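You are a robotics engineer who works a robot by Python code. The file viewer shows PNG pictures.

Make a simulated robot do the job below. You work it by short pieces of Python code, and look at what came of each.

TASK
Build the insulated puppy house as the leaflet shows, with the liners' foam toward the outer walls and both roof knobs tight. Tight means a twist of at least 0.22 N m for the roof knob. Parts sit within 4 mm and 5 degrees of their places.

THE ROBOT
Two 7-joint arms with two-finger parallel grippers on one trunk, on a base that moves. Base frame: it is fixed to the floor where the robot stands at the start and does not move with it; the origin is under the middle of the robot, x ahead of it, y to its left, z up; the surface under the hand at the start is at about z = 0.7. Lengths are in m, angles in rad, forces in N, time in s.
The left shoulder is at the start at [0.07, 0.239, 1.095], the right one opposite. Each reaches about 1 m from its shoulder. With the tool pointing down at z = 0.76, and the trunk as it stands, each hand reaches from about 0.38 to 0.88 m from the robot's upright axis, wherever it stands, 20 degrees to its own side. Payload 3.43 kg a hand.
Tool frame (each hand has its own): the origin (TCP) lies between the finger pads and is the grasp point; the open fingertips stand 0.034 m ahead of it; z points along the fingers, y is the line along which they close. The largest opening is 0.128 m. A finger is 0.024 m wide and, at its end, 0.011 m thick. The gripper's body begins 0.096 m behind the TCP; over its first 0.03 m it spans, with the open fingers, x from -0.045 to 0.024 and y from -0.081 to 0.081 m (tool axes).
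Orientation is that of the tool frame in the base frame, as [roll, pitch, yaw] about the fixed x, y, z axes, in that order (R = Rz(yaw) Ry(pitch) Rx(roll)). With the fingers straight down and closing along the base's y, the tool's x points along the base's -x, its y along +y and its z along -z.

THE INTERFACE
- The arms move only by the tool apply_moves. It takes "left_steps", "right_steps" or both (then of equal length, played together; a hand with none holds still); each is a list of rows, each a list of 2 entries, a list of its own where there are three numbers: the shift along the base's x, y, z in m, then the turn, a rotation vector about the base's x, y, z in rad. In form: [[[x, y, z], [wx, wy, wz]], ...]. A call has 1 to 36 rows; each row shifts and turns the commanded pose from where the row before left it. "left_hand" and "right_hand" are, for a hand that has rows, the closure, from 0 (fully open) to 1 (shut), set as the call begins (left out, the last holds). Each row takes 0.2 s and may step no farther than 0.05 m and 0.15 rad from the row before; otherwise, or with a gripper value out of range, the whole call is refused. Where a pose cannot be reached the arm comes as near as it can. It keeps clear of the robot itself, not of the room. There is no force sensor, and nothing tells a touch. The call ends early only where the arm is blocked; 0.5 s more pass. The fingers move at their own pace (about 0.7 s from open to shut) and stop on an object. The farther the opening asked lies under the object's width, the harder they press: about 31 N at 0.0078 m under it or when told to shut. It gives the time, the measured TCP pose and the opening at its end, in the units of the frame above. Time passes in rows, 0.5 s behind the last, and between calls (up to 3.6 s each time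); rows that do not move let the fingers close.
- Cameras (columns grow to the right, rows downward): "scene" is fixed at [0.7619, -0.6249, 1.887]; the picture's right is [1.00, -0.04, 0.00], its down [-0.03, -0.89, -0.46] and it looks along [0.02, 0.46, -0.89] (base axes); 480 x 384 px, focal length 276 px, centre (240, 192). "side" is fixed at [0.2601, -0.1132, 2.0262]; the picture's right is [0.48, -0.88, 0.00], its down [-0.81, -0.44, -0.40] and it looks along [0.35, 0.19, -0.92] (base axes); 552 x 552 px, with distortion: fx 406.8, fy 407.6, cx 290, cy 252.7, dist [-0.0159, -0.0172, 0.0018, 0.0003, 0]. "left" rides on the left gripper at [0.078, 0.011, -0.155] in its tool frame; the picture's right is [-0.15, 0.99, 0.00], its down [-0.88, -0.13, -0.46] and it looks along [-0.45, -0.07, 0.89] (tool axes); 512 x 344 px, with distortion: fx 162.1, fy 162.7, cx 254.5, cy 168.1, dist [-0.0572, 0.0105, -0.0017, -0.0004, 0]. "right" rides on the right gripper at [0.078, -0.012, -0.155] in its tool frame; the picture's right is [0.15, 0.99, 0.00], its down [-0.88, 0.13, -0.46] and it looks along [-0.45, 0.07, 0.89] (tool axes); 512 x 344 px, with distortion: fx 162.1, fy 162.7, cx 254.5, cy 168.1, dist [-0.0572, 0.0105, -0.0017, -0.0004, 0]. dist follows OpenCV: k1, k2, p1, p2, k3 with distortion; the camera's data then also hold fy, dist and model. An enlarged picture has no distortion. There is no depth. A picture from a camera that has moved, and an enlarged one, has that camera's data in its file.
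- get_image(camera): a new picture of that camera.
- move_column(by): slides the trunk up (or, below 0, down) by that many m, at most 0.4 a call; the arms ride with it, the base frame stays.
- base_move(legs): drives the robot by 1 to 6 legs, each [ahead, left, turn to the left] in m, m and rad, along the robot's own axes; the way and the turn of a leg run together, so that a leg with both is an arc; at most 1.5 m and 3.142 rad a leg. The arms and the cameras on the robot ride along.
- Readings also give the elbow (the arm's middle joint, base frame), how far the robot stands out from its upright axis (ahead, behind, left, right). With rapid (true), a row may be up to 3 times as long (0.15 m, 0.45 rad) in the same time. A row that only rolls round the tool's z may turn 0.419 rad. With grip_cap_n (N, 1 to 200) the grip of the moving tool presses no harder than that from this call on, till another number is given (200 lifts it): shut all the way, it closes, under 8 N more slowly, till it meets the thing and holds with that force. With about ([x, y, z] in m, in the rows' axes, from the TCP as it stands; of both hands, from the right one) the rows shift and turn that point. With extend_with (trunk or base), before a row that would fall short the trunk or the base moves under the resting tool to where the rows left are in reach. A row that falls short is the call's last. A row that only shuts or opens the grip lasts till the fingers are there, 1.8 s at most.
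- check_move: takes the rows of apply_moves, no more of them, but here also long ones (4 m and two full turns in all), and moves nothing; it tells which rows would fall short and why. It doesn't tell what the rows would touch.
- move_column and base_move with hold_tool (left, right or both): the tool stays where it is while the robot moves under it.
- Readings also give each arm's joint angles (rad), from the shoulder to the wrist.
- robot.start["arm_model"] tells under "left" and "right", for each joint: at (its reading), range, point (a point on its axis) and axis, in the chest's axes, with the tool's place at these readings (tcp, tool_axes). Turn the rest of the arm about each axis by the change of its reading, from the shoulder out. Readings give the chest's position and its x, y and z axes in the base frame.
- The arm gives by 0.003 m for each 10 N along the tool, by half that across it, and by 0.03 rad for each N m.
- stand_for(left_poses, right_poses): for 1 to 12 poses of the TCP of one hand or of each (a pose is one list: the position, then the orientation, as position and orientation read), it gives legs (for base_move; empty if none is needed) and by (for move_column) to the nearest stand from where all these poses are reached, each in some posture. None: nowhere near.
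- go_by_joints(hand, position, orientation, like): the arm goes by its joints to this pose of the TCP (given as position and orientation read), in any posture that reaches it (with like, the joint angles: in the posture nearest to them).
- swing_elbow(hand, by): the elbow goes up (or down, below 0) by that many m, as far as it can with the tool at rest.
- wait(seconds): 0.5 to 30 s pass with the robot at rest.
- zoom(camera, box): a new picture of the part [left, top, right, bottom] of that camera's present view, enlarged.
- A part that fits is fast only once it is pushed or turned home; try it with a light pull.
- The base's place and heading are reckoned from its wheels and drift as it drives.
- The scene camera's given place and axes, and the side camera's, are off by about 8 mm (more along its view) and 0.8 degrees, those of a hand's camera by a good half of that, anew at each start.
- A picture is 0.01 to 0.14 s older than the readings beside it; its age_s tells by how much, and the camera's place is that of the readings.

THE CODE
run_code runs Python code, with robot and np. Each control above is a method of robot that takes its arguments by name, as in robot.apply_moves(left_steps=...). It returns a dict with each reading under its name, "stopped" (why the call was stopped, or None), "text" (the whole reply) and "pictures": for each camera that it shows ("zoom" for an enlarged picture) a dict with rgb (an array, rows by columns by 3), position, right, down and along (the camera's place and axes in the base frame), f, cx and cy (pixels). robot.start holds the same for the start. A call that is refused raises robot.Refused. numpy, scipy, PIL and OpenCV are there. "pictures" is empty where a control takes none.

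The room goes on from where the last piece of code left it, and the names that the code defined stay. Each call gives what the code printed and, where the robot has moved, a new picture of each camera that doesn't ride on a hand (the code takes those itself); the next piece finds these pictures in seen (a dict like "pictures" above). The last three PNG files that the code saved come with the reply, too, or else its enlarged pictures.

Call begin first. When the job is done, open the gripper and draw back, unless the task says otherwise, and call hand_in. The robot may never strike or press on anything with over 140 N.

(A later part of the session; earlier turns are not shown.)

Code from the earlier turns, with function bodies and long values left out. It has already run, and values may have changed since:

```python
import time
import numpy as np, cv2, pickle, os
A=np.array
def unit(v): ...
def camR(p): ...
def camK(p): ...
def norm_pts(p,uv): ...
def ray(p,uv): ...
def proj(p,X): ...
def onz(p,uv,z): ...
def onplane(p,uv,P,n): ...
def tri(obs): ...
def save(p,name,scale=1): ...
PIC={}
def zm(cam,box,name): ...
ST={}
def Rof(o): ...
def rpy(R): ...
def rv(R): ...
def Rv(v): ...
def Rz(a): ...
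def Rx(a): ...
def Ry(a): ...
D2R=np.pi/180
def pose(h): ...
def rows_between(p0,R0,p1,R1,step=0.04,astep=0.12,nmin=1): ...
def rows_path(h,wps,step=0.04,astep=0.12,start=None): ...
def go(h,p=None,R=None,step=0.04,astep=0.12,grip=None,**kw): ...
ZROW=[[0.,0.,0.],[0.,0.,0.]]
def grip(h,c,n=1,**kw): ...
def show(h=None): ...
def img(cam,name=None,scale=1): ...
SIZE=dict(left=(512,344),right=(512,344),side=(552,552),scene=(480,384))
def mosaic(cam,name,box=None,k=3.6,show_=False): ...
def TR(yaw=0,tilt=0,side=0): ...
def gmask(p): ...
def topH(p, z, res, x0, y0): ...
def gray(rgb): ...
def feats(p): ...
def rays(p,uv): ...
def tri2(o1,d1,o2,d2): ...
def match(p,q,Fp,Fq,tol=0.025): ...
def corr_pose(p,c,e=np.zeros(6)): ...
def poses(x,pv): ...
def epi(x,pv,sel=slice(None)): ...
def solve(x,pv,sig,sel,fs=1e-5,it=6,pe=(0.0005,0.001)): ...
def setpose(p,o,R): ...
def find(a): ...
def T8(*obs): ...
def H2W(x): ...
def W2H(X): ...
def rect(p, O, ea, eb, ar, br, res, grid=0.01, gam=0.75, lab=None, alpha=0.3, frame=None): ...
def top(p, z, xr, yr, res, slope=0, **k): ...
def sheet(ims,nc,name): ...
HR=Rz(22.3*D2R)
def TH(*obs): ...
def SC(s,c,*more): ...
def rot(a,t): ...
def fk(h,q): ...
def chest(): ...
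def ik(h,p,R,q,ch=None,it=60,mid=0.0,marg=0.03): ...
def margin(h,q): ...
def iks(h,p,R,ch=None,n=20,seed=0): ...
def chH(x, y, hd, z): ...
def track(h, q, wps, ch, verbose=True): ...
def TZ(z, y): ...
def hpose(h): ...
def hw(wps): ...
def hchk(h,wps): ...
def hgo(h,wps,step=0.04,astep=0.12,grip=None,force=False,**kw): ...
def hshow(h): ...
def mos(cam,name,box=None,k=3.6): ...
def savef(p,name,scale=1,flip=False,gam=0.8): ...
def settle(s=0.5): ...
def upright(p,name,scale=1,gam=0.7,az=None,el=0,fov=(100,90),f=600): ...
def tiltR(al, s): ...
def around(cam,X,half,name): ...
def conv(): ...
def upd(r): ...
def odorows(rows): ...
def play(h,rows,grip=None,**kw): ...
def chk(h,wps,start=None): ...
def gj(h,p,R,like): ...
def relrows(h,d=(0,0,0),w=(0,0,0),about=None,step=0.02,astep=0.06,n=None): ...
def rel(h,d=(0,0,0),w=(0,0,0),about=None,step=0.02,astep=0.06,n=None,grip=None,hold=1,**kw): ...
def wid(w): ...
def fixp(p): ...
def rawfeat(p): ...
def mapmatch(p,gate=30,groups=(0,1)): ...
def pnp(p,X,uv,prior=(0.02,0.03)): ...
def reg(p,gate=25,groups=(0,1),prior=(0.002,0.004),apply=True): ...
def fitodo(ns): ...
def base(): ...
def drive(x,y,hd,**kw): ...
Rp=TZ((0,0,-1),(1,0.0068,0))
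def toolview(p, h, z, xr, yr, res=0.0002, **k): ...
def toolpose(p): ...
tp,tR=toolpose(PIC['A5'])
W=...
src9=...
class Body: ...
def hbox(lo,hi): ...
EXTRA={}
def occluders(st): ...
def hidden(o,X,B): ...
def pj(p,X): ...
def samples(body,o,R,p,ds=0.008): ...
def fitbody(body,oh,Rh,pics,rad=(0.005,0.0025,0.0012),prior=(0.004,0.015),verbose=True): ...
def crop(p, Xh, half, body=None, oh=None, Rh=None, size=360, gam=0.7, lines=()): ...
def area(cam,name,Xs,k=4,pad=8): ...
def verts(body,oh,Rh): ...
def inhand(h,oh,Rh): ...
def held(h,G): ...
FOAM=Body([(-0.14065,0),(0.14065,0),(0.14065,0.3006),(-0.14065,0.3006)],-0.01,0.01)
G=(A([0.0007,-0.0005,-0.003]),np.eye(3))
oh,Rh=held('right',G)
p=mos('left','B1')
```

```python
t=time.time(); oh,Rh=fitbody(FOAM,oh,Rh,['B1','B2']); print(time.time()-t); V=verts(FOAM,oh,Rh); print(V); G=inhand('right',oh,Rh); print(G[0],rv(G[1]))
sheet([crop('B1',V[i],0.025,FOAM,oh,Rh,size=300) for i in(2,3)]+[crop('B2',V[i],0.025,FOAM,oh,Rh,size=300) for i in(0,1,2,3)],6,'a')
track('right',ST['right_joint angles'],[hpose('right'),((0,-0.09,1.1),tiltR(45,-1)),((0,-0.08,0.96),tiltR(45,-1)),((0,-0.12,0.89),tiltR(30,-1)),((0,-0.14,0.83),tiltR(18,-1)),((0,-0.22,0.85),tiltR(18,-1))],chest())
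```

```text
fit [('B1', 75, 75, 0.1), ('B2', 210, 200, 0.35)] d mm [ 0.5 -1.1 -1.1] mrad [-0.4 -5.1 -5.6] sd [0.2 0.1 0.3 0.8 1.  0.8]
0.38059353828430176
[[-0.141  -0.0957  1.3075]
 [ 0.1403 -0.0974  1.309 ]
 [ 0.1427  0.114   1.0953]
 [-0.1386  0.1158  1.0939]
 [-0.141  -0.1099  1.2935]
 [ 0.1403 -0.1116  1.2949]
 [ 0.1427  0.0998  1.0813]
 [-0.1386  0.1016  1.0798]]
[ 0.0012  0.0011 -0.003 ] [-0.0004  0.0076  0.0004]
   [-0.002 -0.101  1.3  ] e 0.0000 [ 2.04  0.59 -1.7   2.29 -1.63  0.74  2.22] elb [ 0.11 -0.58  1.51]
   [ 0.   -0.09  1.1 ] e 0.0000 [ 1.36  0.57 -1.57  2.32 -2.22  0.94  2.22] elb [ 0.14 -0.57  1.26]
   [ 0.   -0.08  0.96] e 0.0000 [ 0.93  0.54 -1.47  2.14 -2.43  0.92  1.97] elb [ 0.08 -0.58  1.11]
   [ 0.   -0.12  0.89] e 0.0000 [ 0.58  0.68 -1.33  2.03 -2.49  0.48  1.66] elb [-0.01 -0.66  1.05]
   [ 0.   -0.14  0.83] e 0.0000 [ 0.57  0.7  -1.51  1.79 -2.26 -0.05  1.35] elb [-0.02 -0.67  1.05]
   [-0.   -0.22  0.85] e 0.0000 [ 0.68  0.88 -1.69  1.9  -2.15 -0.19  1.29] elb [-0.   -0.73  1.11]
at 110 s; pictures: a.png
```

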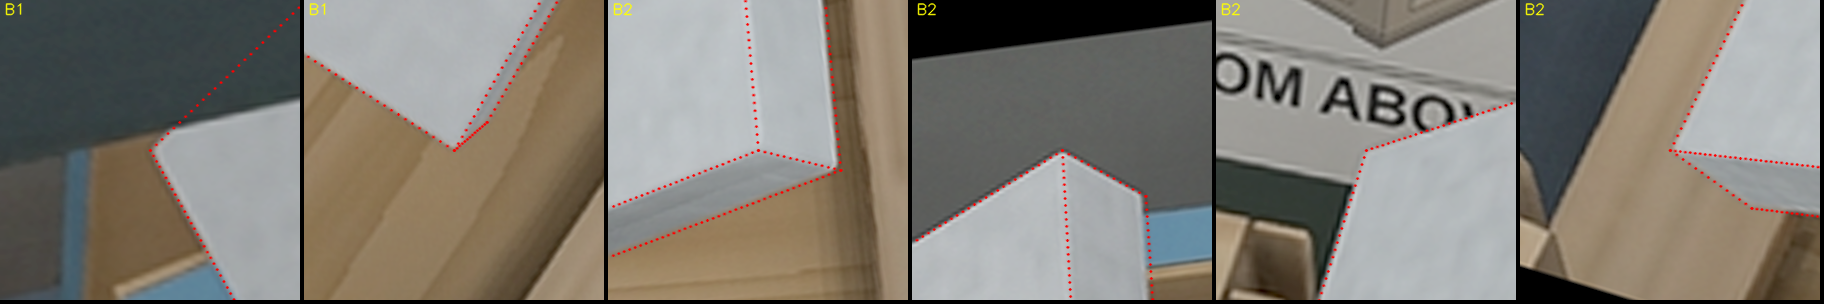

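```python
Wf=[((0,-0.1,1.30),tiltR(45,-1)),((0,-0.08,0.96),tiltR(45,-1)),((0,-0.13,0.86),tiltR(25,-1)),((0,-0.14,0.80),tiltR(13,-1)),((0,-0.13,0.81),tiltR(45,-1))]
for stand in [(-0.56,-0.29,19,1.34),(-0.56,-0.29,19,1.2),(-0.6,-0.2,10,1.25),(-0.5,-0.1,19,1.25)]:
    print(stand); track('right',ST['right_joint angles'],Wf,chH(*stand))
    print('left'); track('left',ST['left_joint angles'],[((-0.08,0.15,1.2),TR(0,0))],chH(*stand))
```

```text
(-0.56, -0.29, 19, 1.34)
   [-0.  -0.1  1.3] e 0.0000 [ 1.95  0.65 -1.73  1.95 -1.29  0.75  1.61] elb [-0.02 -0.6   1.47]
   [ 0.   -0.08  0.96] e 0.0000 [ 1.21  0.58 -1.66  1.81 -1.99  0.59  1.65] elb [-0.02 -0.58  1.21]
   [-0.   -0.13  0.86] e 0.0000 [ 1.19  0.6  -2.12  1.6  -1.96 -0.27  1.53] elb [-0.03 -0.59  1.19]
   [ 0.   -0.14  0.8 ] e 0.0000 [ 1.02  0.51 -2.15  1.29 -2.15 -0.67  1.68] elb [-0.05 -0.57  1.12]
   [-0.   -0.13  0.81] e 0.0000 [ 1.08  0.57 -1.87  1.59 -1.97  0.27  1.47] elb [-0.04 -0.58  1.16]
left
   [-0.08  0.15  1.2 ] e 0.0000 [-0.94  2.47  0.88  1.78  2.01 -1.24  0.53] elb [-0.37  0.29  1.53]
(-0.56, -0.29, 19, 1.2)
   [-0.  -0.1  1.3] e 0.0000 [ 2.12  0.6  -1.62  1.76 -1.02  0.96  1.51] elb [-0.05 -0.59  1.39]
   [ 0.   -0.08  0.96] e 0.0000 [ 1.51  0.61 -1.7   1.95 -1.8   0.66  1.75] elb [ 0.   -0.58  1.17]
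   [-0.   -0.13  0.86] e 0.0000 [ 1.26  0.77 -1.84  1.9  -1.88  0.07  1.49] elb [-0.03 -0.65  1.09]
   [ 0.   -0.14  0.8 ] e 0.0000 [ 1.23  0.69 -2.1   1.71 -2.01 -0.43  1.56] elb [-0.03 -0.63  1.07]
   [-0.   -0.13  0.81] e 0.0000 [ 1.11  0.69 -1.56  1.87 -1.97  0.62  1.53] elb [-0.04 -0.63  1.04]
left
   [-0.08  0.15  1.2 ] e 0.0000 [-0.8   2.49  1.    1.62  2.16 -1.51  0.44] elb [-0.4   0.27  1.44]
(-0.6, -0.2, 10, 1.25)
   [-0.  -0.1  1.3] e 0.0000 [ 1.98  0.6  -1.59  1.7  -0.97  0.98  1.25] elb [-0.12 -0.58  1.4 ]
   [ 0.   -0.08  0.96] e 0.0000 [ 1.4   0.59 -1.67  1.79 -1.54  0.65  1.28] elb [-0.09 -0.57  1.18]
   [-0.   -0.13  0.86] e 0.0000 [ 0.92  0.7  -1.38  1.63 -1.06  0.49  0.4 ] elb [-0.17 -0.62  1.04]
   [ 0.   -0.14  0.8 ] e 0.0000 [ 0.61  0.59 -1.06  1.39 -0.79  0.7  -0.11] elb [-0.23 -0.6   0.96]
   [-0.   -0.13  0.81] e 0.0000 [ 1.19  0.62 -1.76  1.63 -1.47  0.47  0.96] elb [-0.12 -0.58  1.11]
left
   [-0.08  0.15  1.2 ] e 0.0000 [-0.81  2.45  0.95  1.78  2.12 -1.4   0.69] elb [-0.36  0.34  1.48]
(-0.5, -0.1, 19, 1.25)
   [-0.  -0.1  1.3] e 0.0000 [ 2.16  1.09 -1.62  2.18 -0.99  1.02  1.46] elb [-0.06 -0.59  1.38]
   [ 0.   -0.08  0.96] e 0.0000 [ 1.3   1.09 -1.66  2.3  -1.88  0.63  1.57] elb [-0.03 -0.58  1.19]
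   [-0.   -0.13  0.86] e 0.0000 [ 1.46  1.07 -2.39  2.04 -2.18 -0.31  1.59] elb [-0.03 -0.58  1.2 ]
   [ 0.   -0.14  0.8 ] e 0.0000 [ 1.14  1.01 -2.25  1.78 -2.33 -0.67  1.63] elb [-0.04 -0.56  1.13]
   [-0.   -0.13  0.81] e 0.0000 [ 1.26  1.07 -2.05  2.09 -2.07  0.24  1.49] elb [-0.03 -0.58  1.17]
left
   [-0.08  0.15  1.2 ] e 0.0228 [-1.12  2.54  1.54  2.06  2.01 -1.56  1.15] elb [-0.27  0.46  1.41]
at 110 s; pictures: none, as the robot has not moved
```

```python
rel('right',(0,0,0.05)); drive(-0.60,-0.2,10); 
upd(robot.move_column(by=-0.07,hold_tool='both')); hshow('right'); hshow('left'); print(ST['chest position'])
hgo('left',[((-0.10,0.27,1.25),TR(0,0))]); settle()
p=mos('left','B3'); reg(p,gate=50,prior=(0.03,0.04)); reg(p,gate=8,prior=(0.01,0.01))
p=mos('right','B4'); reg(p,gate=50,prior=(0.03,0.04)); reg(p,gate=8,prior=(0.01,0.01))
fitodo([n for n in('B3','B4') if PIC[n].get('reg')]); print(base()); hshow('right'); hshow('left')
```

```text
base [-0.597 -0.202  9.935] None
right H [-0.1488 -0.0786  1.3503] z [ 0.113   0.6931 -0.7119] y [-0.1159 -0.7024 -0.7023] w 0.0195 q [ 2.24  0.59 -1.61  2.14 -1.22  0.82  1.98] elb [-0.16  -0.581  1.501]
left H [-0.1923  0.2867  1.2716] z [-0.0049 -0.0049 -1.    ] y [ 0.1632  0.9866 -0.0056] w 0.1281 q [-0.6   2.06  0.96  1.9   2.05 -1.7   0.38] elb [-0.493  0.431  1.452]
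[ 0.1105 -0.3211  1.2767]
reg B3 n 749 inl [(0, 300, 335), (1, 110, 414)] d mm [-1.4  1.5 -0.5] mrad [-0.5 -0.7 -1. ] sd [0.2 0.1 0.1 0.2 0.2 0.1]
reg B3 n 495 inl [(0, 301, 320), (1, 116, 175)] d mm [ 0. -0. -0.] mrad [0. 0. 0.] sd [0.2 0.1 0.1 0.2 0.2 0.1]
reg B4 n 749 inl [(0, 103, 169), (1, 297, 580)] d mm [-1.6  0.2  0. ] mrad [ 0.3 -0.3  1.7] sd [0.3 0.2 0.3 0.4 0.4 0.1]
reg B4 n 577 inl [(0, 104, 151), (1, 325, 426)] d mm [-0.  -0.  -0.1] mrad [ 0.1 -0.  -0. ] sd [0.3 0.2 0.3 0.4 0.4 0.1]
odo [ 0.0012 -0.0025 -0.0143] res [[ 0.2 -1.   0.7  0.1  0.6  0.7]
 [-0.2  1.   0.1 -0.3  0.1 -1.1]]
[-0.5989 -0.2015  9.9388]
right H [-0.1493 -0.0784  1.3485] z [ 0.1129  0.6931 -0.7119] y [-0.1159 -0.7024 -0.7023] w 0.0195 q [ 2.24  0.59 -1.61  2.14 -1.22  0.82  1.98] elb [-0.161 -0.582  1.503]
left H [-0.0983  0.2678  1.2468] z [-0.001   0.0016 -1.    ] y [-0.0031  1.      0.0016] w 0.1281 q [-0.75  2.26  0.94  1.7   2.05 -1.56  0.48] elb [-0.417  0.393  1.472]
at 119 s; pictures: scene, side, 508_zoom.png, 509_zoom.png, 510_zoom.png
```

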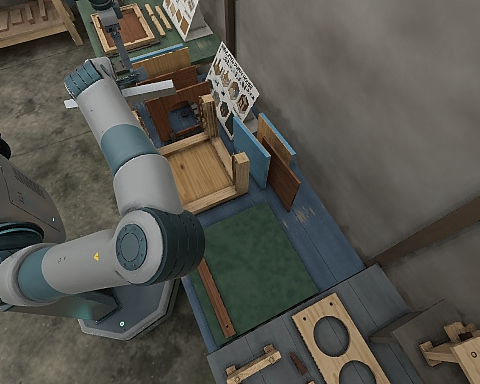

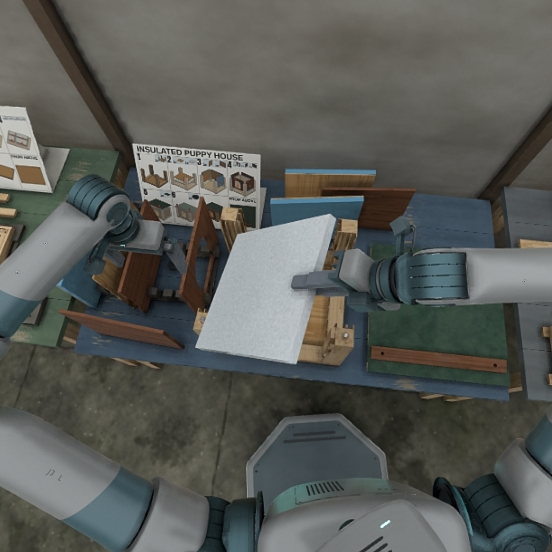

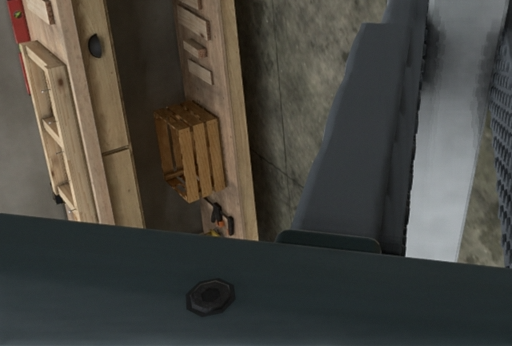

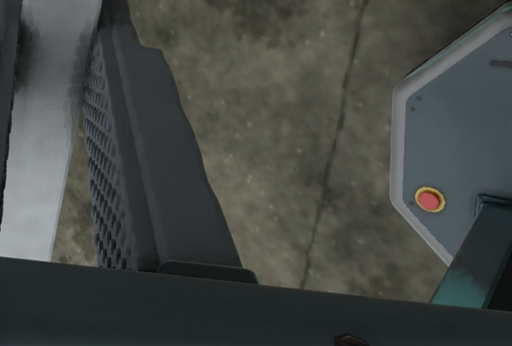

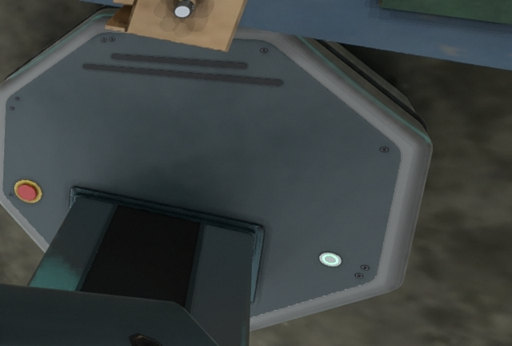

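```python
src10 = r'''
OBJ={}
def orows(h,wps,ref=(0,0,0),step=0.02,astep=0.06):
    # wps: (house position of the body point ref, body rotation)
    oh,Rh=OBJ[h]; ref=A(ref,float); tp,tR=hpose(h); g=Rh.T@(tp-oh)-ref; p0,R0=oh+Rh@ref,Rh; rows=[]
    for p1,R1 in wps:
        p1=p0 if p1 is None else A(p1,float); R1=R0 if R1 is None else R1; w=rv(R1@R0.T)
        n=max(1,int(np.ceil(np.linalg.norm(p1+R1@g-p0-R0@g)/step)),int(np.ceil(np.linalg.norm(w)/astep)))
        P=[p0+(p1-p0)*i/n+Rv(w*i/n)@R0@g for i in range(n+1)]
        rows+=[[HR@(P[i+1]-P[i]),HR@w/n] for i in range(n)]; p0,R0=p1,R1
    return rows,(p0-R0@ref,R0)
def rchk(h,rows):
    k=int(np.ceil(len(rows)/30)); rr=[]
    for i in range(0,len(rows),k):
        d=np.sum([r[0] for r in rows[i:i+k]],0); R=np.eye(3)
        for r in rows[i:i+k]: R=Rv(r[1])@R
        rr.append([d,rv(R)])
    return robot.check_move(**{h+'_steps':odorows(rr)})['text']
def omove(h,wps,ref=(0,0,0),step=0.02,astep=0.06,hold=1,check=True,**kw):
    rows,end=orows(h,wps,ref,step,astep)
    if check:
        t=rchk(h,rows)
        if 'short' in t: print('NOT MOVED',t); raise RuntimeError('short')
    tp,tR=hpose(h); ex=tp+HR.T@np.sum([r[0] for r in rows],0); Re=OBJ[h][1]; Re=end[1]@Re.T@tR
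    r=play(h,rows+[ZROW]*hold,**kw)
    if r.get('stopped'): print(r['text']); raise RuntimeError('stopped')
    OBJ[h]=end; p,R=hpose(h); print('lag mm',((p-ex)*1000).round(1),'mrad',(rv(R@Re.T)*1000).round(1),'w',ST[h+'_grip_width'],'q',A(ST[h+'_joint angles']).round(2),'elb',W2H(ST[h+'_elbow']).round(2))
def other(h): return 'left' if h=='right' else 'right'
CNT=[0]
def look(body,oh,Rh,cams=('side','left'),k=4,**kw):
    ns=[]
    for c in cams:
        CNT[0]+=1; n='%s%d'%(c[:2],CNT[0])
        if c in('side','scene'): area(c,n,verts(body,oh,Rh),k=k if c=='side' else 5)
        else: reg(mos(c,n),gate=8)
        ns.append(n)
    oh,Rh=fitbody(body,oh,Rh,ns,**kw); return oh,Rh,ns
'''
open('obj.py','w').write(src10); exec(src10)
OBJ['right']=held('right',G); FB=(0,0.01,0.3006)
omove('right',[((0,0.10,1.13),tiltR(45,-1)),((0,0.10,1.05),tiltR(45,-1))],FB,step=0.03)
oh,Rh,ns=look(FOAM,*OBJ['right']); OBJ['right']=(oh,Rh); print(verts(FOAM,oh,Rh)[4:])
omove('right',[((0,0.10,1.04),tiltR(45,-1)),((0,0.11,0.9),tiltR(40,-1)),((0,0.12,0.78),tiltR(32,-1))],FB)
oh,Rh,ns=look(FOAM,*OBJ['right']); OBJ['right']=(oh,Rh); V=verts(FOAM,oh,Rh); print(V[4:]); savef(ns[1],'a',0.6,True)
```

```text
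lag mm [-0.8  1.2  1.7] mrad [ 0.9 -5.1  2.8] w 0.0195 q [ 1.88  0.64 -1.57  1.79 -1.08  0.93  1.29] elb [-0.11 -0.59  1.38]
reg le2 n 556 inl [(0, 348, 383), (1, 117, 173)] d mm [ 0.2  0.6 -0.5] mrad [-0.5 -0.7 -1. ] sd [0.2 0.1 0.1 0.1 0.2 0.1]
fit [('si1', 208, 197, 0.34), ('le2', 71, 71, 0.1)] d mm [-0.   0.7  1.2] mrad [ 1.6 -4.1  1.8] sd [0.2 0.1 0.3 0.8 1.  0.8]
[[-0.1406 -0.1121  1.2632]
 [ 0.1407 -0.1116  1.2643]
 [ 0.1411  0.1013  1.0521]
 [-0.1402  0.1008  1.051 ]]
lag mm [-0.4 -0.4 -2.1] mrad [-4.3  1.5  1.1] w 0.0195 q [ 1.24  0.74 -1.64  1.8  -1.24  0.44  0.81] elb [-0.13 -0.63  1.16]
reg le4 n 452 inl [(0, 371, 416), (1, 26, 36)] d mm [ 0.3  0.6 -0.5] mrad [-0.4 -0.6 -1. ] sd [0.1 0.1 0.1 0.1 0.2 0.1]
fit [('si3', 213, 213, 0.25), ('le4', 127, 117, 0.48)] d mm [-0.7 -0.6  0.8] mrad [-5.2  1.7  0.6] sd [0.2 0.1 0.3 1.3 1.7 1. ]
[[-0.1413 -0.1357  0.9404]
 [ 0.14   -0.1355  0.9399]
 [ 0.1395  0.1186  0.7793]
 [-0.1418  0.1184  0.7798]]
at 126 s; pictures: scene, side, a.png
```

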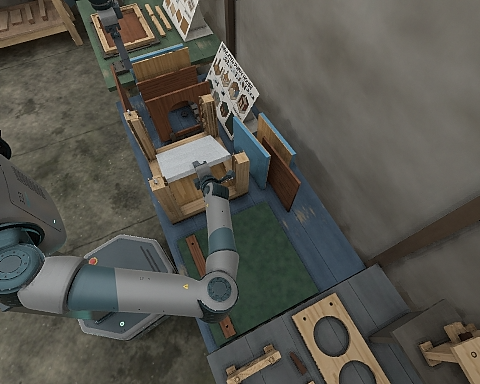

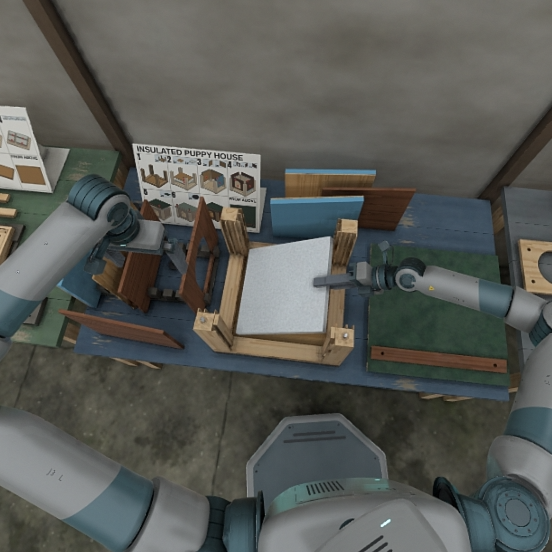

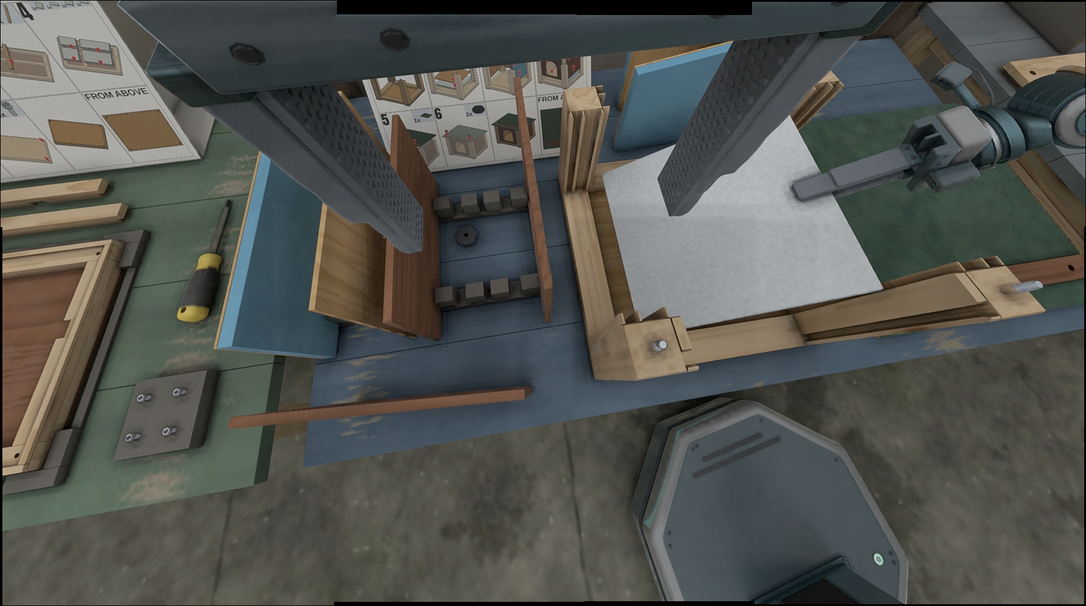

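```python
hgo('left',[((0.02,0.12,1.17),TR(0,8))]); hshow('left')
omove('right',[((0,0.125,0.756),tiltR(30,-1))],FB,step=0.01)
oh,Rh,ns=look(FOAM,*OBJ['right']); OBJ['right']=(oh,Rh); V=verts(FOAM,oh,Rh); print(V[4:]); savef(ns[1],'a',0.6,True)
sheet([crop(n,V[i],0.025,FOAM,oh,Rh,size=400,lines=[((s*0.1415,-0.15,0.7495),(s*0.1415,0.1515,0.7495)) for s in(1,-1)]+[((-0.14,0.1515,0.7495),(0.14,0.1515,0.7495))]) for n in ns for i in(6,7)],4,'b')
```

```text
left H [0.0205 0.1192 1.169 ] z [ 0.1405  0.0025 -0.9901] y [0.0006 1.     0.0026] w 0.1281 q [-1.01  2.56  1.06  1.64  1.92 -1.27  0.74] elb [-0.289  0.313  1.457]
lag mm [-0.7  0.9  1.4] mrad [-5.  -3.9 -7.7] w 0.0195 q [ 1.12  0.73 -1.57  1.74 -1.17  0.43  0.65] elb [-0.14 -0.63  1.12]
reg le6 n 381 inl [(0, 287, 320), (1, 45, 61)] d mm [ 0.8 -0.3  1.2] mrad [-0.9  0.7 -0.8] sd [0.2 0.1 0.1 0.2 0.4 0.2]
fit [('si5', 211, 211, 0.26), ('le6', 128, 128, 0.19)] d mm [ 0.9 -0.1  0.7] mrad [ 6.1  4.4 -5.6] sd [0.1 0.1 0.3 1.3 1.5 0.9]
[[-0.1398 -0.1346  0.9076]
 [ 0.1415 -0.1361  0.9064]
 [ 0.1423  0.1251  0.7577]
 [-0.139   0.1267  0.7589]]
at 130 s; pictures: scene, side, a.png, b.png
```

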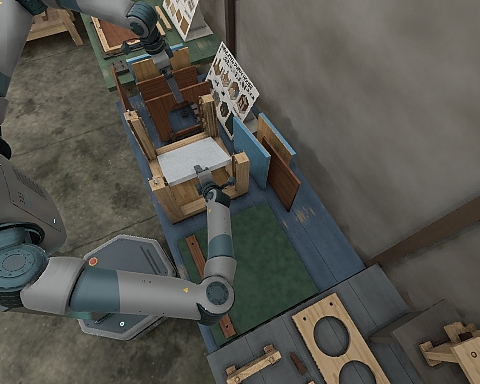

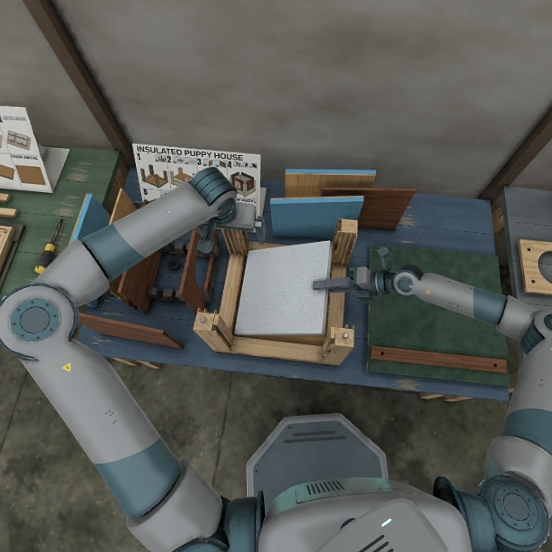

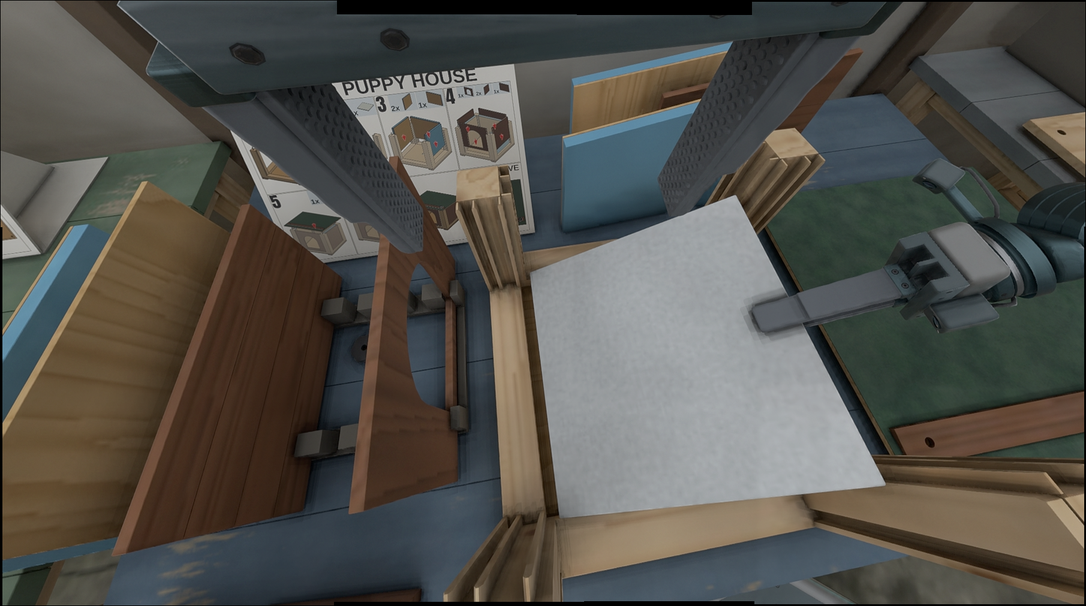

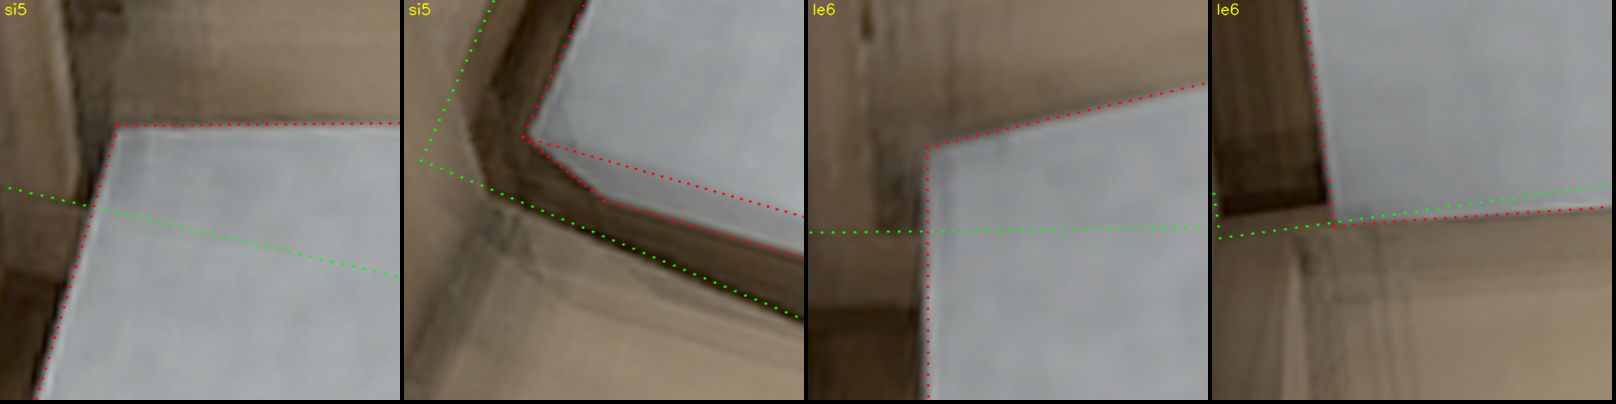

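```python
def flook(cams=('side','left')):
    global oh,Rh,ns,V
    oh,Rh,ns=look(FOAM,*OBJ['right'],cams=cams); OBJ['right']=(oh,Rh); V=verts(FOAM,oh,Rh); print(V[4:].round(4).tolist())
omove('right',[((0,0.125,0.753),tiltR(29.5,-1))],FB,step=0.01); flook()
e=(V[6,0]+V[7,0])/2
if abs(e)>0.0005: omove('right',[((0,0.125,0.752),None)],FB,step=0.01); flook(('side',))
```

```text
lag mm [ 2.6 -0.6  1.9] mrad [5.4 2.5 4.5] w 0.0195 q [ 1.09  0.73 -1.54  1.72 -1.15  0.44  0.6 ] elb [-0.15 -0.63  1.11]
reg le8 n 389 inl [(0, 298, 335), (1, 37, 54)] d mm [ 0.7 -0.3  1. ] mrad [-1.   0.6 -0.8] sd [0.2 0.1 0.1 0.2 0.4 0.2]
fit [('si7', 213, 212, 0.22), ('le8', 130, 130, 0.19)] d mm [0.4 0.1 0.5] mrad [3.1 2.7 3.9] sd [0.1 0.1 0.3 1.3 1.6 0.9]
[[-0.1403, -0.137, 0.9019], [0.141, -0.1359, 0.9011], [0.1396, 0.1262, 0.7539], [-0.1417, 0.1251, 0.7547]]
lag mm [ 0.2  0.8 -1.6] mrad [ 0. -1.  0.] w 0.0195 q [ 1.08  0.73 -1.54  1.71 -1.14  0.45  0.59] elb [-0.15 -0.63  1.11]
fit [('si9', 211, 210, 0.17)] d mm [ 0.4 -0.5 -2.4] mrad [ 2.  -3.1  1.7] sd [0.4 0.2 1.4 2.3 2.3 1.3]
[[-0.1388, -0.1383, 0.8967], [0.1425, -0.1367, 0.8968], [0.1411, 0.1256, 0.7501], [-0.1402, 0.1241, 0.75]]
at 132 s; pictures: scene, side, 575_zoom.png, 576_zoom.png, 579_zoom.png
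```

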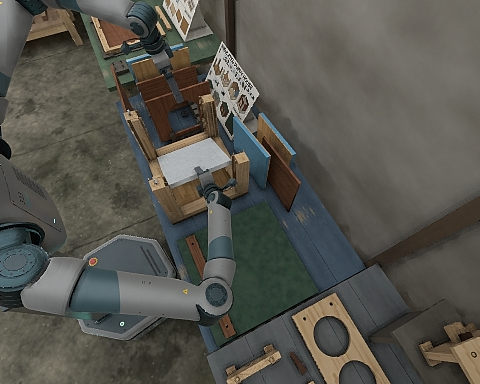

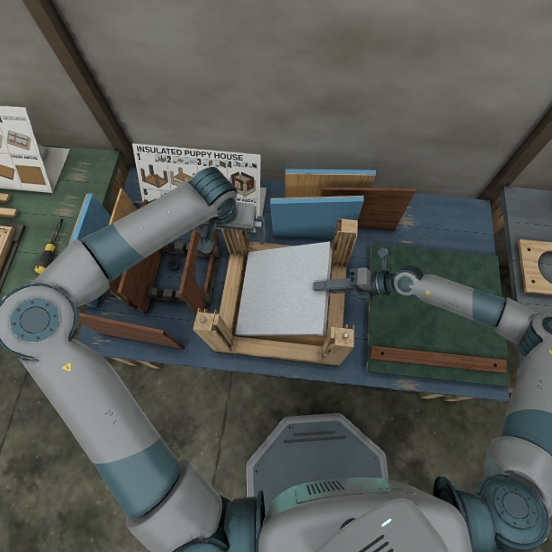

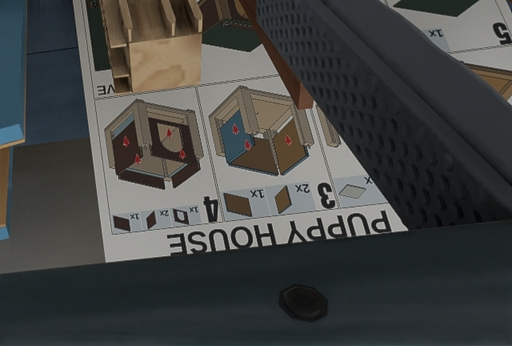

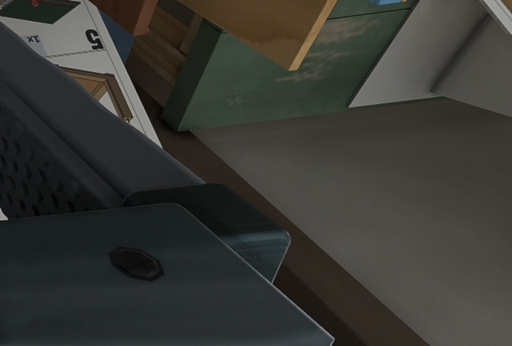

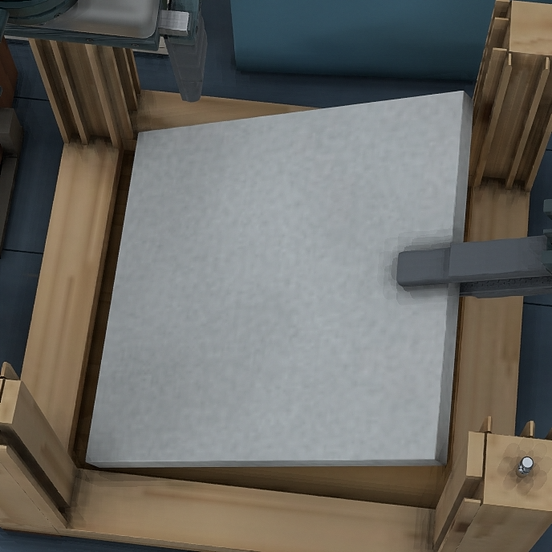

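```python
def corners(ns,ids,half=0.025,size=400,body=None,lines=()):
    sheet([crop(n,V[i],half,body,oh,Rh,size=size,lines=lines) for n in ns for i in ids],4,'b')
rel('right',(0,0,-0.012),step=0.003); OBJ['right']=(oh+A([0,0,-0.0105]),Rh); flook(); corners(ns,(6,7),body=FOAM)
```

```text
reg le11 n 374 inl [(0, 286, 320), (1, 36, 54)] d mm [ 0.8 -0.2  1.1] mrad [-1.   0.7 -0.8] sd [0.2 0.1 0.1 0.2 0.4 0.2]
fit [('si10', 208, 208, 0.22), ('le11', 132, 132, 0.19)] d mm [-0.7  0.7  0.2] mrad [-1.5  1.2 -0.8] sd [0.1 0.1 0.3 1.4 1.6 0.9]
[[-0.1395, -0.1376, 0.8866], [0.1418, -0.1362, 0.8864], [0.1404, 0.126, 0.7393], [-0.1409, 0.1246, 0.7396]]
at 133 s; pictures: scene, side, b.png
```

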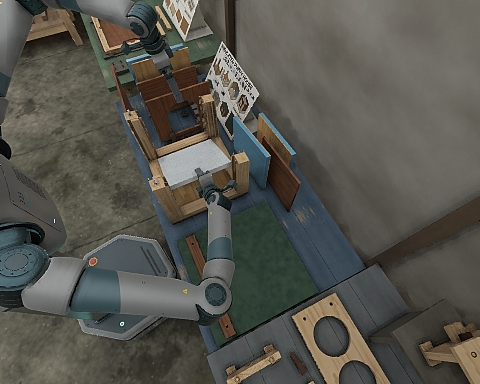

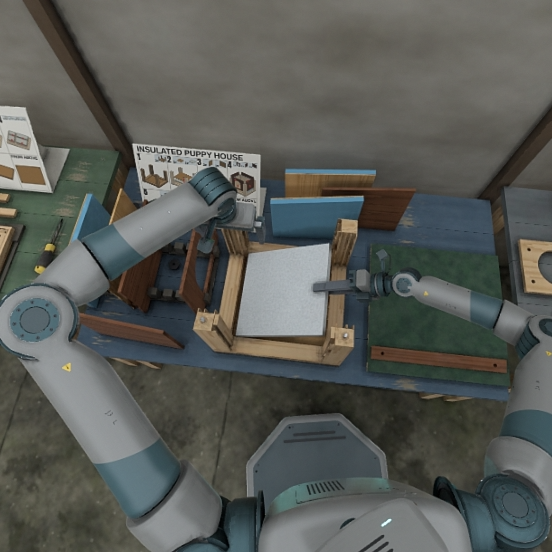

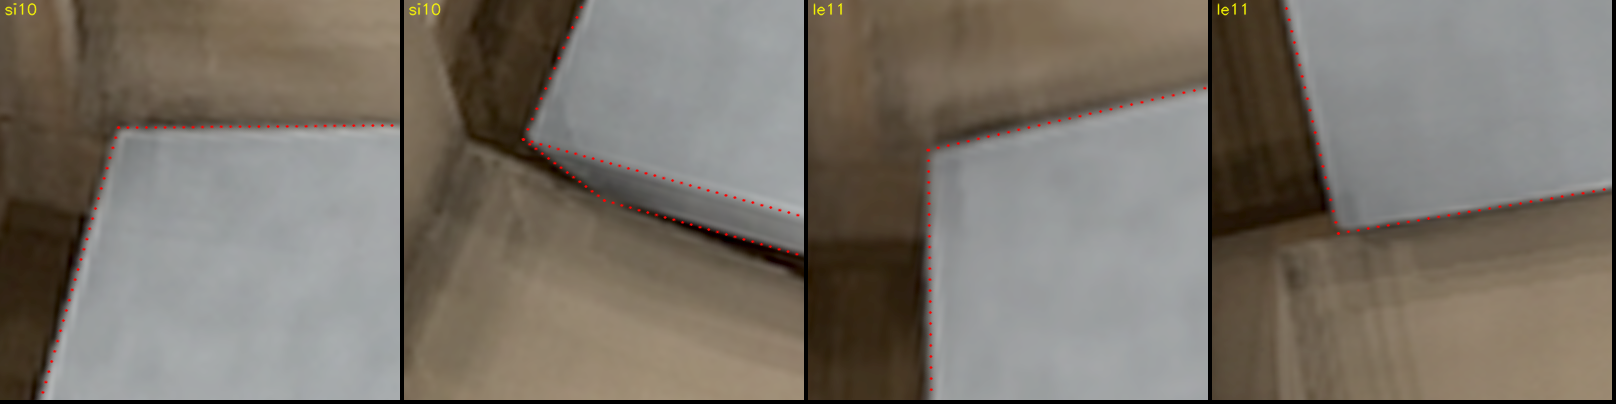

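```python
omove('right',[((0,0.135,0.728),tiltR(27,-1)),((0,0.140,0.727),tiltR(20,-1))],FB,step=0.008,astep=0.03); flook()
omove('right',[((0,0.144,0.7245),tiltR(13,-1))],FB,step=0.008,astep=0.03); flook(); corners(ns,(4,5,6,7),body=FOAM,size=360); hshow('right'); savef(ns[1],'a',0.6,True)
```

```text
lag mm [-1.1  1.1 -0.7] mrad [-5.1 -3.1 -0.3] w 0.0195 q [ 0.75  0.66 -1.24  1.52 -0.91  0.56  0.12] elb [-0.2  -0.61  1.02]
reg le13 n 384 inl [(0, 288, 327), (1, 33, 57)] d mm [ 0.6 -0.2  1. ] mrad [-1.   0.4 -0.9] sd [0.2 0.1 0.1 0.2 0.4 0.1]
fit [('si12', 194, 194, 0.18), ('le13', 135, 135, 0.16)] d mm [-0.7 -0.3 -0.1] mrad [-3.7 -0.7 -2. ] sd [0.1 0.1 0.4 1.9 2.1 0.9]
[[-0.1413, -0.1426, 0.8296], [0.14, -0.1431, 0.8298], [0.1406, 0.139, 0.726], [-0.1407, 0.1395, 0.7257]]
lag mm [ 0.9 -0.5 -0.4] mrad [-2.9  2.3 -1.6] w 0.0195 q [ 0.59  0.58 -1.06  1.34 -0.77  0.72 -0.17] elb [-0.24 -0.59  0.97]
reg le15 n 382 inl [(0, 293, 321), (1, 43, 61)] d mm [ 0.8 -0.3  1.1] mrad [-1.   0.6 -0.8] sd [0.2 0.1 0.2 0.2 0.4 0.1]
fit [('si14', 180, 180, 0.16), ('le15', 133, 133, 0.17)] d mm [ 0.4  0.4 -0.1] mrad [-2.6  0.8 -0.1] sd [0.2 0.1 0.5 2.5 2.5 0.9]
[[-0.1403, -0.1485, 0.7921], [0.141, -0.1486, 0.7919], [0.141, 0.1442, 0.7235], [-0.1403, 0.1442, 0.7237]]
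right H [-0.0014 -0.1413  0.8012] z [-0.0061  0.9736 -0.2282] y [ 0.0024 -0.2282 -0.9736] w 0.0195 q [ 0.59  0.58 -1.06  1.34 -0.77  0.72 -0.17] elb [-0.235 -0.595  0.968]
at 136 s; pictures: scene, side, b.png, a.png
```

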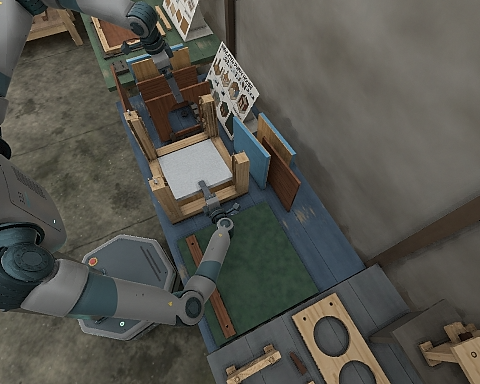

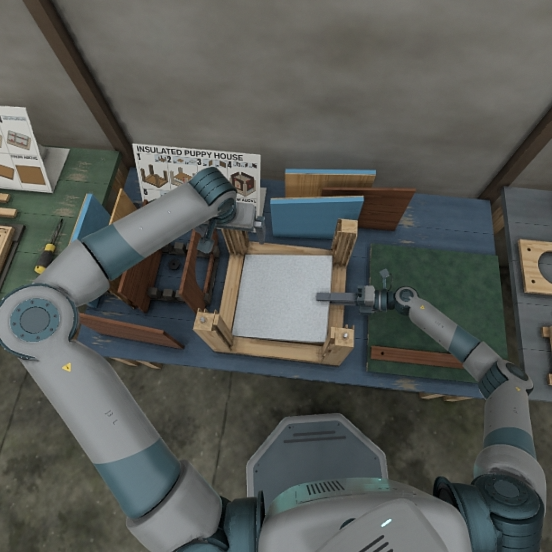

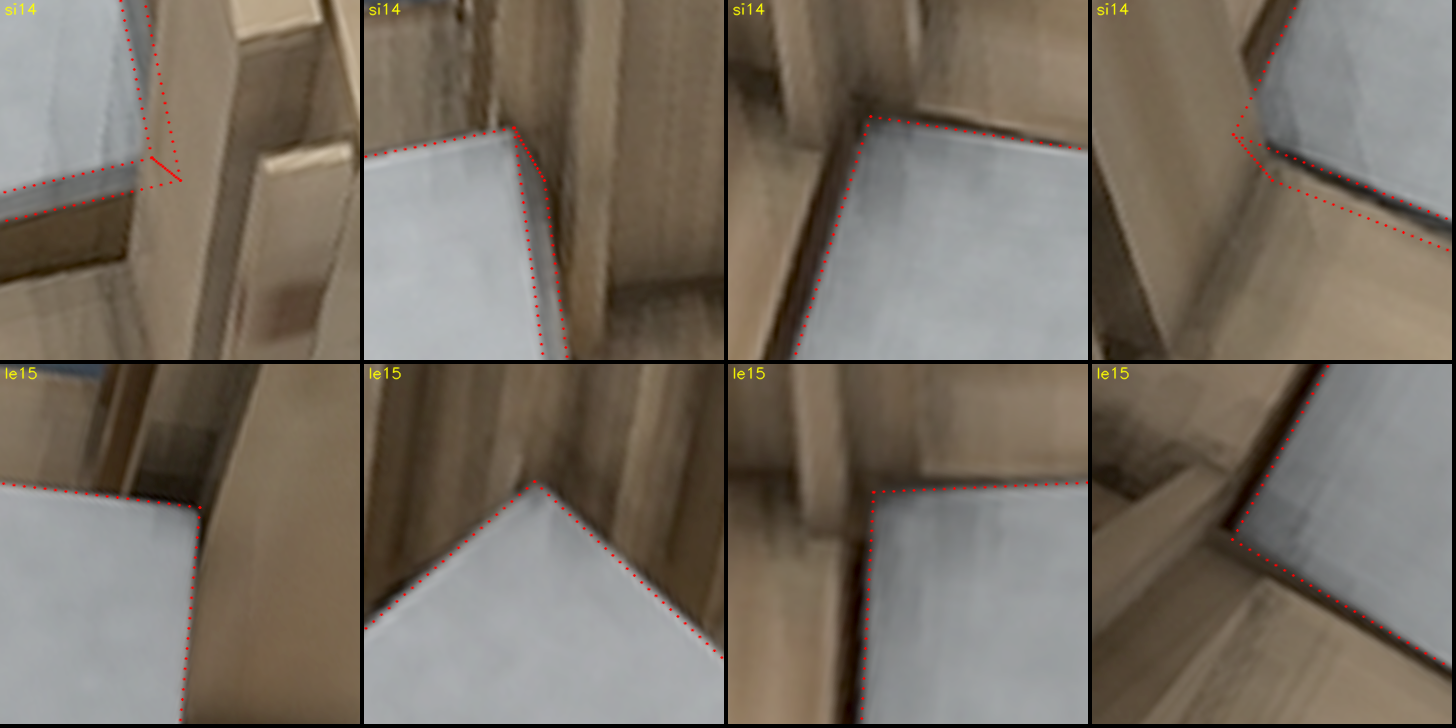

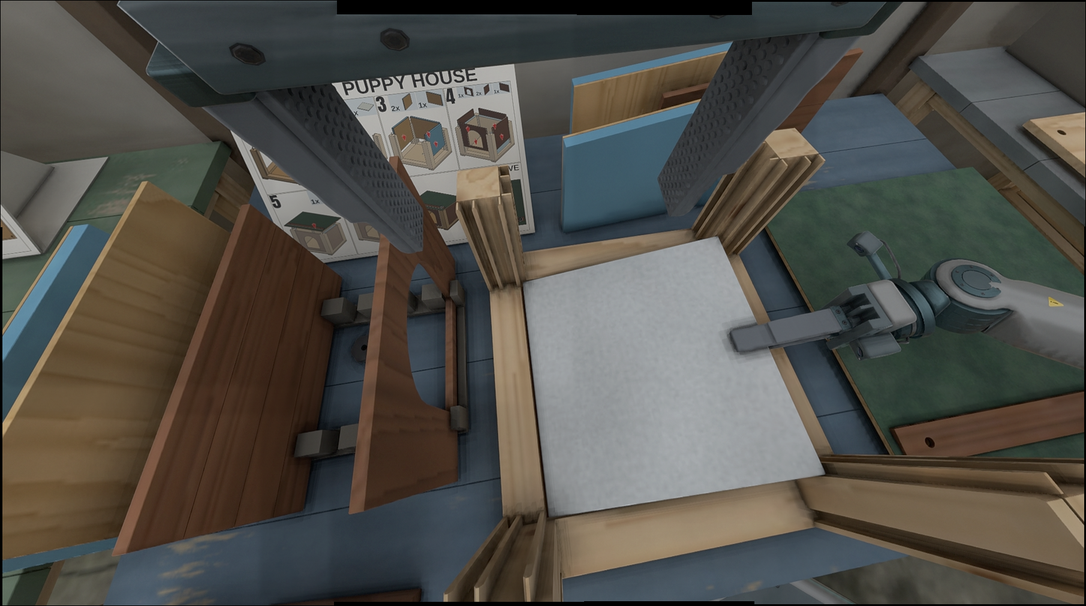

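```python
omove('right',[((0,0.1468,0.7224),tiltR(11.5,-1))],FB,step=0.004,astep=0.015); flook(); hshow('right')
nrm=-tiltR(11.5,-1)[:,1]
w=0.020
for i in range(7):
    w+=0.008; rel('right',nrm*0.004,n=1,hold=1,grip=wid(w))
hshow('right'); flook(); savef(ns[1],'a',0.6,True)
```

```text
lag mm [ 1.7 -0.8  0.6] mrad [-0.8  1.   2. ] w 0.0195 q [ 0.57  0.55 -1.03  1.29 -0.74  0.76 -0.23] elb [-0.24 -0.58  0.96]
reg le17 n 396 inl [(0, 303, 335), (1, 42, 61)] d mm [ 0.9 -0.2  1.1] mrad [-1.   0.8 -0.7] sd [0.2 0.1 0.1 0.2 0.3 0.1]
fit [('si16', 181, 181, 0.15), ('le17', 134, 134, 0.12)] d mm [ 1.2 -0.3  0.7] mrad [-2.6  0.7  1.1] sd [0.2 0.1 0.5 2.6 2.6 0.9]
[[-0.1395, -0.1483, 0.7831], [0.1418, -0.148, 0.7829], [0.1414, 0.1464, 0.7222], [-0.1399, 0.1461, 0.7224]]
right H [-0.     -0.1416  0.7923] z [-0.0081  0.9796 -0.2008] y [ 0.0027 -0.2008 -0.9796] w 0.0195 q [ 0.57  0.55 -1.03  1.29 -0.74  0.76 -0.23] elb [-0.239 -0.583  0.96 ]
right H [-0.0006 -0.1368  0.8186] z [-0.0071  0.9804 -0.1969] y [ 0.0075 -0.1969 -0.9804] w 0.0764 q [ 0.6   0.58 -1.05  1.37 -0.76  0.71 -0.16] elb [-0.231 -0.592  0.972]
reg le19 n 400 inl [(0, 301, 341), (1, 34, 59)] d mm [ 0.6 -0.2  1. ] mrad [-1.   0.3 -0.7] sd [0.2 0.1 0.1 0.2 0.4 0.1]
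fit [('si18', 178, 178, 0.18), ('le19', 133, 132, 0.2)] d mm [-0.1  0.7 -1.1] mrad [-2.2  1.5 -0.4] sd [0.2 0.1 0.5 2.6 2.6 0.9]
[[-0.1397, -0.1475, 0.7822], [0.1416, -0.1474, 0.7815], [0.1413, 0.1469, 0.7202], [-0.14, 0.1467, 0.7208]]
at 143 s; pictures: scene, side, a.png
```

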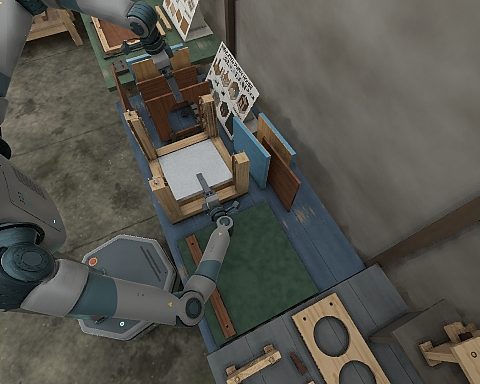

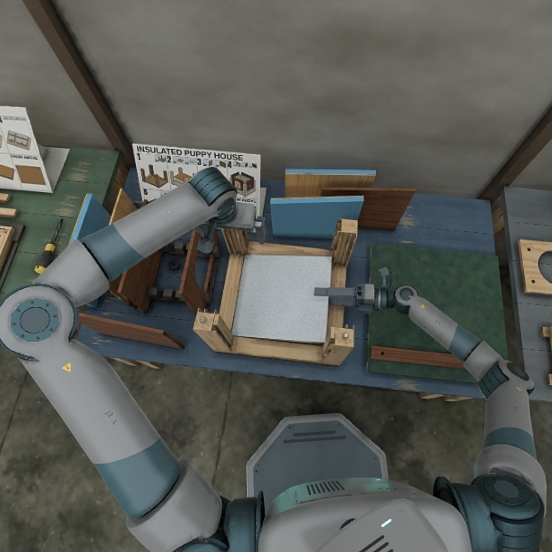

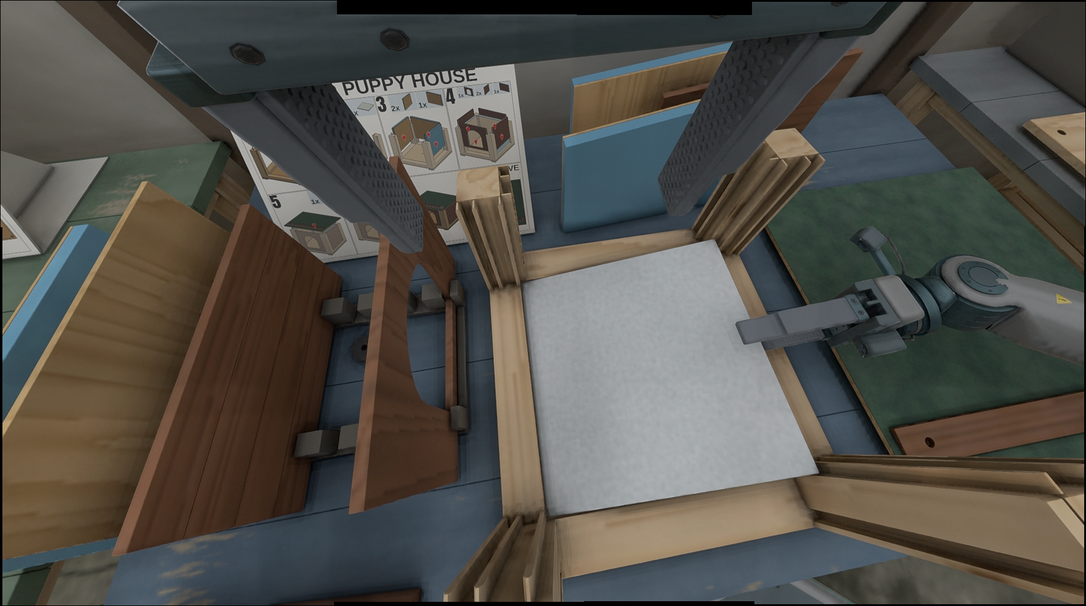

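```python
E=A([0,-0.1475,0.7818])
rel('right',(0,0,0),(-33.5*D2R,0,0),about=E,step=0.006,astep=0.04); hshow('right'); flook()
ax=A([0,np.cos(np.pi/4),-np.sin(np.pi/4)])
rel('right',-ax*0.02+A([0,-0.001,-0.011]),step=0.003); hshow('right'); flook(); savef(ns[1],'a',0.6,True)
```

```text
right H [-0.0008 -0.1161  0.8072] z [-0.0053  0.71   -0.7041] y [ 0.001  -0.7041 -0.7101] w 0.0764 q [ 1.2   0.58 -1.84  1.59 -1.42  0.4   0.91] elb [-0.111 -0.568  1.13 ]
reg le21 n 399 inl [(0, 305, 333), (1, 50, 66)] d mm [ 0.9 -0.3  1.1] mrad [-0.8  0.7 -0.6] sd [0.2 0.1 0.1 0.2 0.3 0.1]
fit [('si20', 163, 162, 0.18), ('le21', 133, 132, 0.16)] d mm [-0.1  0.3 -1. ] mrad [ 2.6 -0.   0.1] sd [0.2 0.2 0.5 2.7 2.6 1. ]
[[-0.1398, -0.1472, 0.7812], [0.1415, -0.147, 0.7805], [0.1412, 0.1474, 0.72], [-0.1401, 0.1472, 0.7206]]
right H [-0.0005 -0.1335  0.8089] z [-0.0053  0.71   -0.7041] y [ 0.001  -0.7041 -0.7101] w 0.0764 q [ 1.2   0.61 -1.82  1.6  -1.4   0.41  0.87] elb [-0.115 -0.579  1.13 ]
reg le23 n 396 inl [(0, 289, 334), (1, 39, 62)] d mm [ 0.8 -0.1  1.1] mrad [-1.   0.6 -0.9] sd [0.2 0.1 0.1 0.2 0.4 0.1]
fit [('si22', 169, 168, 0.19), ('le23', 133, 132, 0.18)] d mm [  0.   -2.4 -11.2] mrad [37.6 -0.6  0.2] sd [0.2 0.1 0.5 2.9 2.7 0.9]
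[[-0.1397, -0.1493, 0.7698], [0.1415, -0.149, 0.7694], [0.1412, 0.1475, 0.7199], [-0.1401, 0.1472, 0.7204]]
at 148 s; pictures: scene, side, a.png
```

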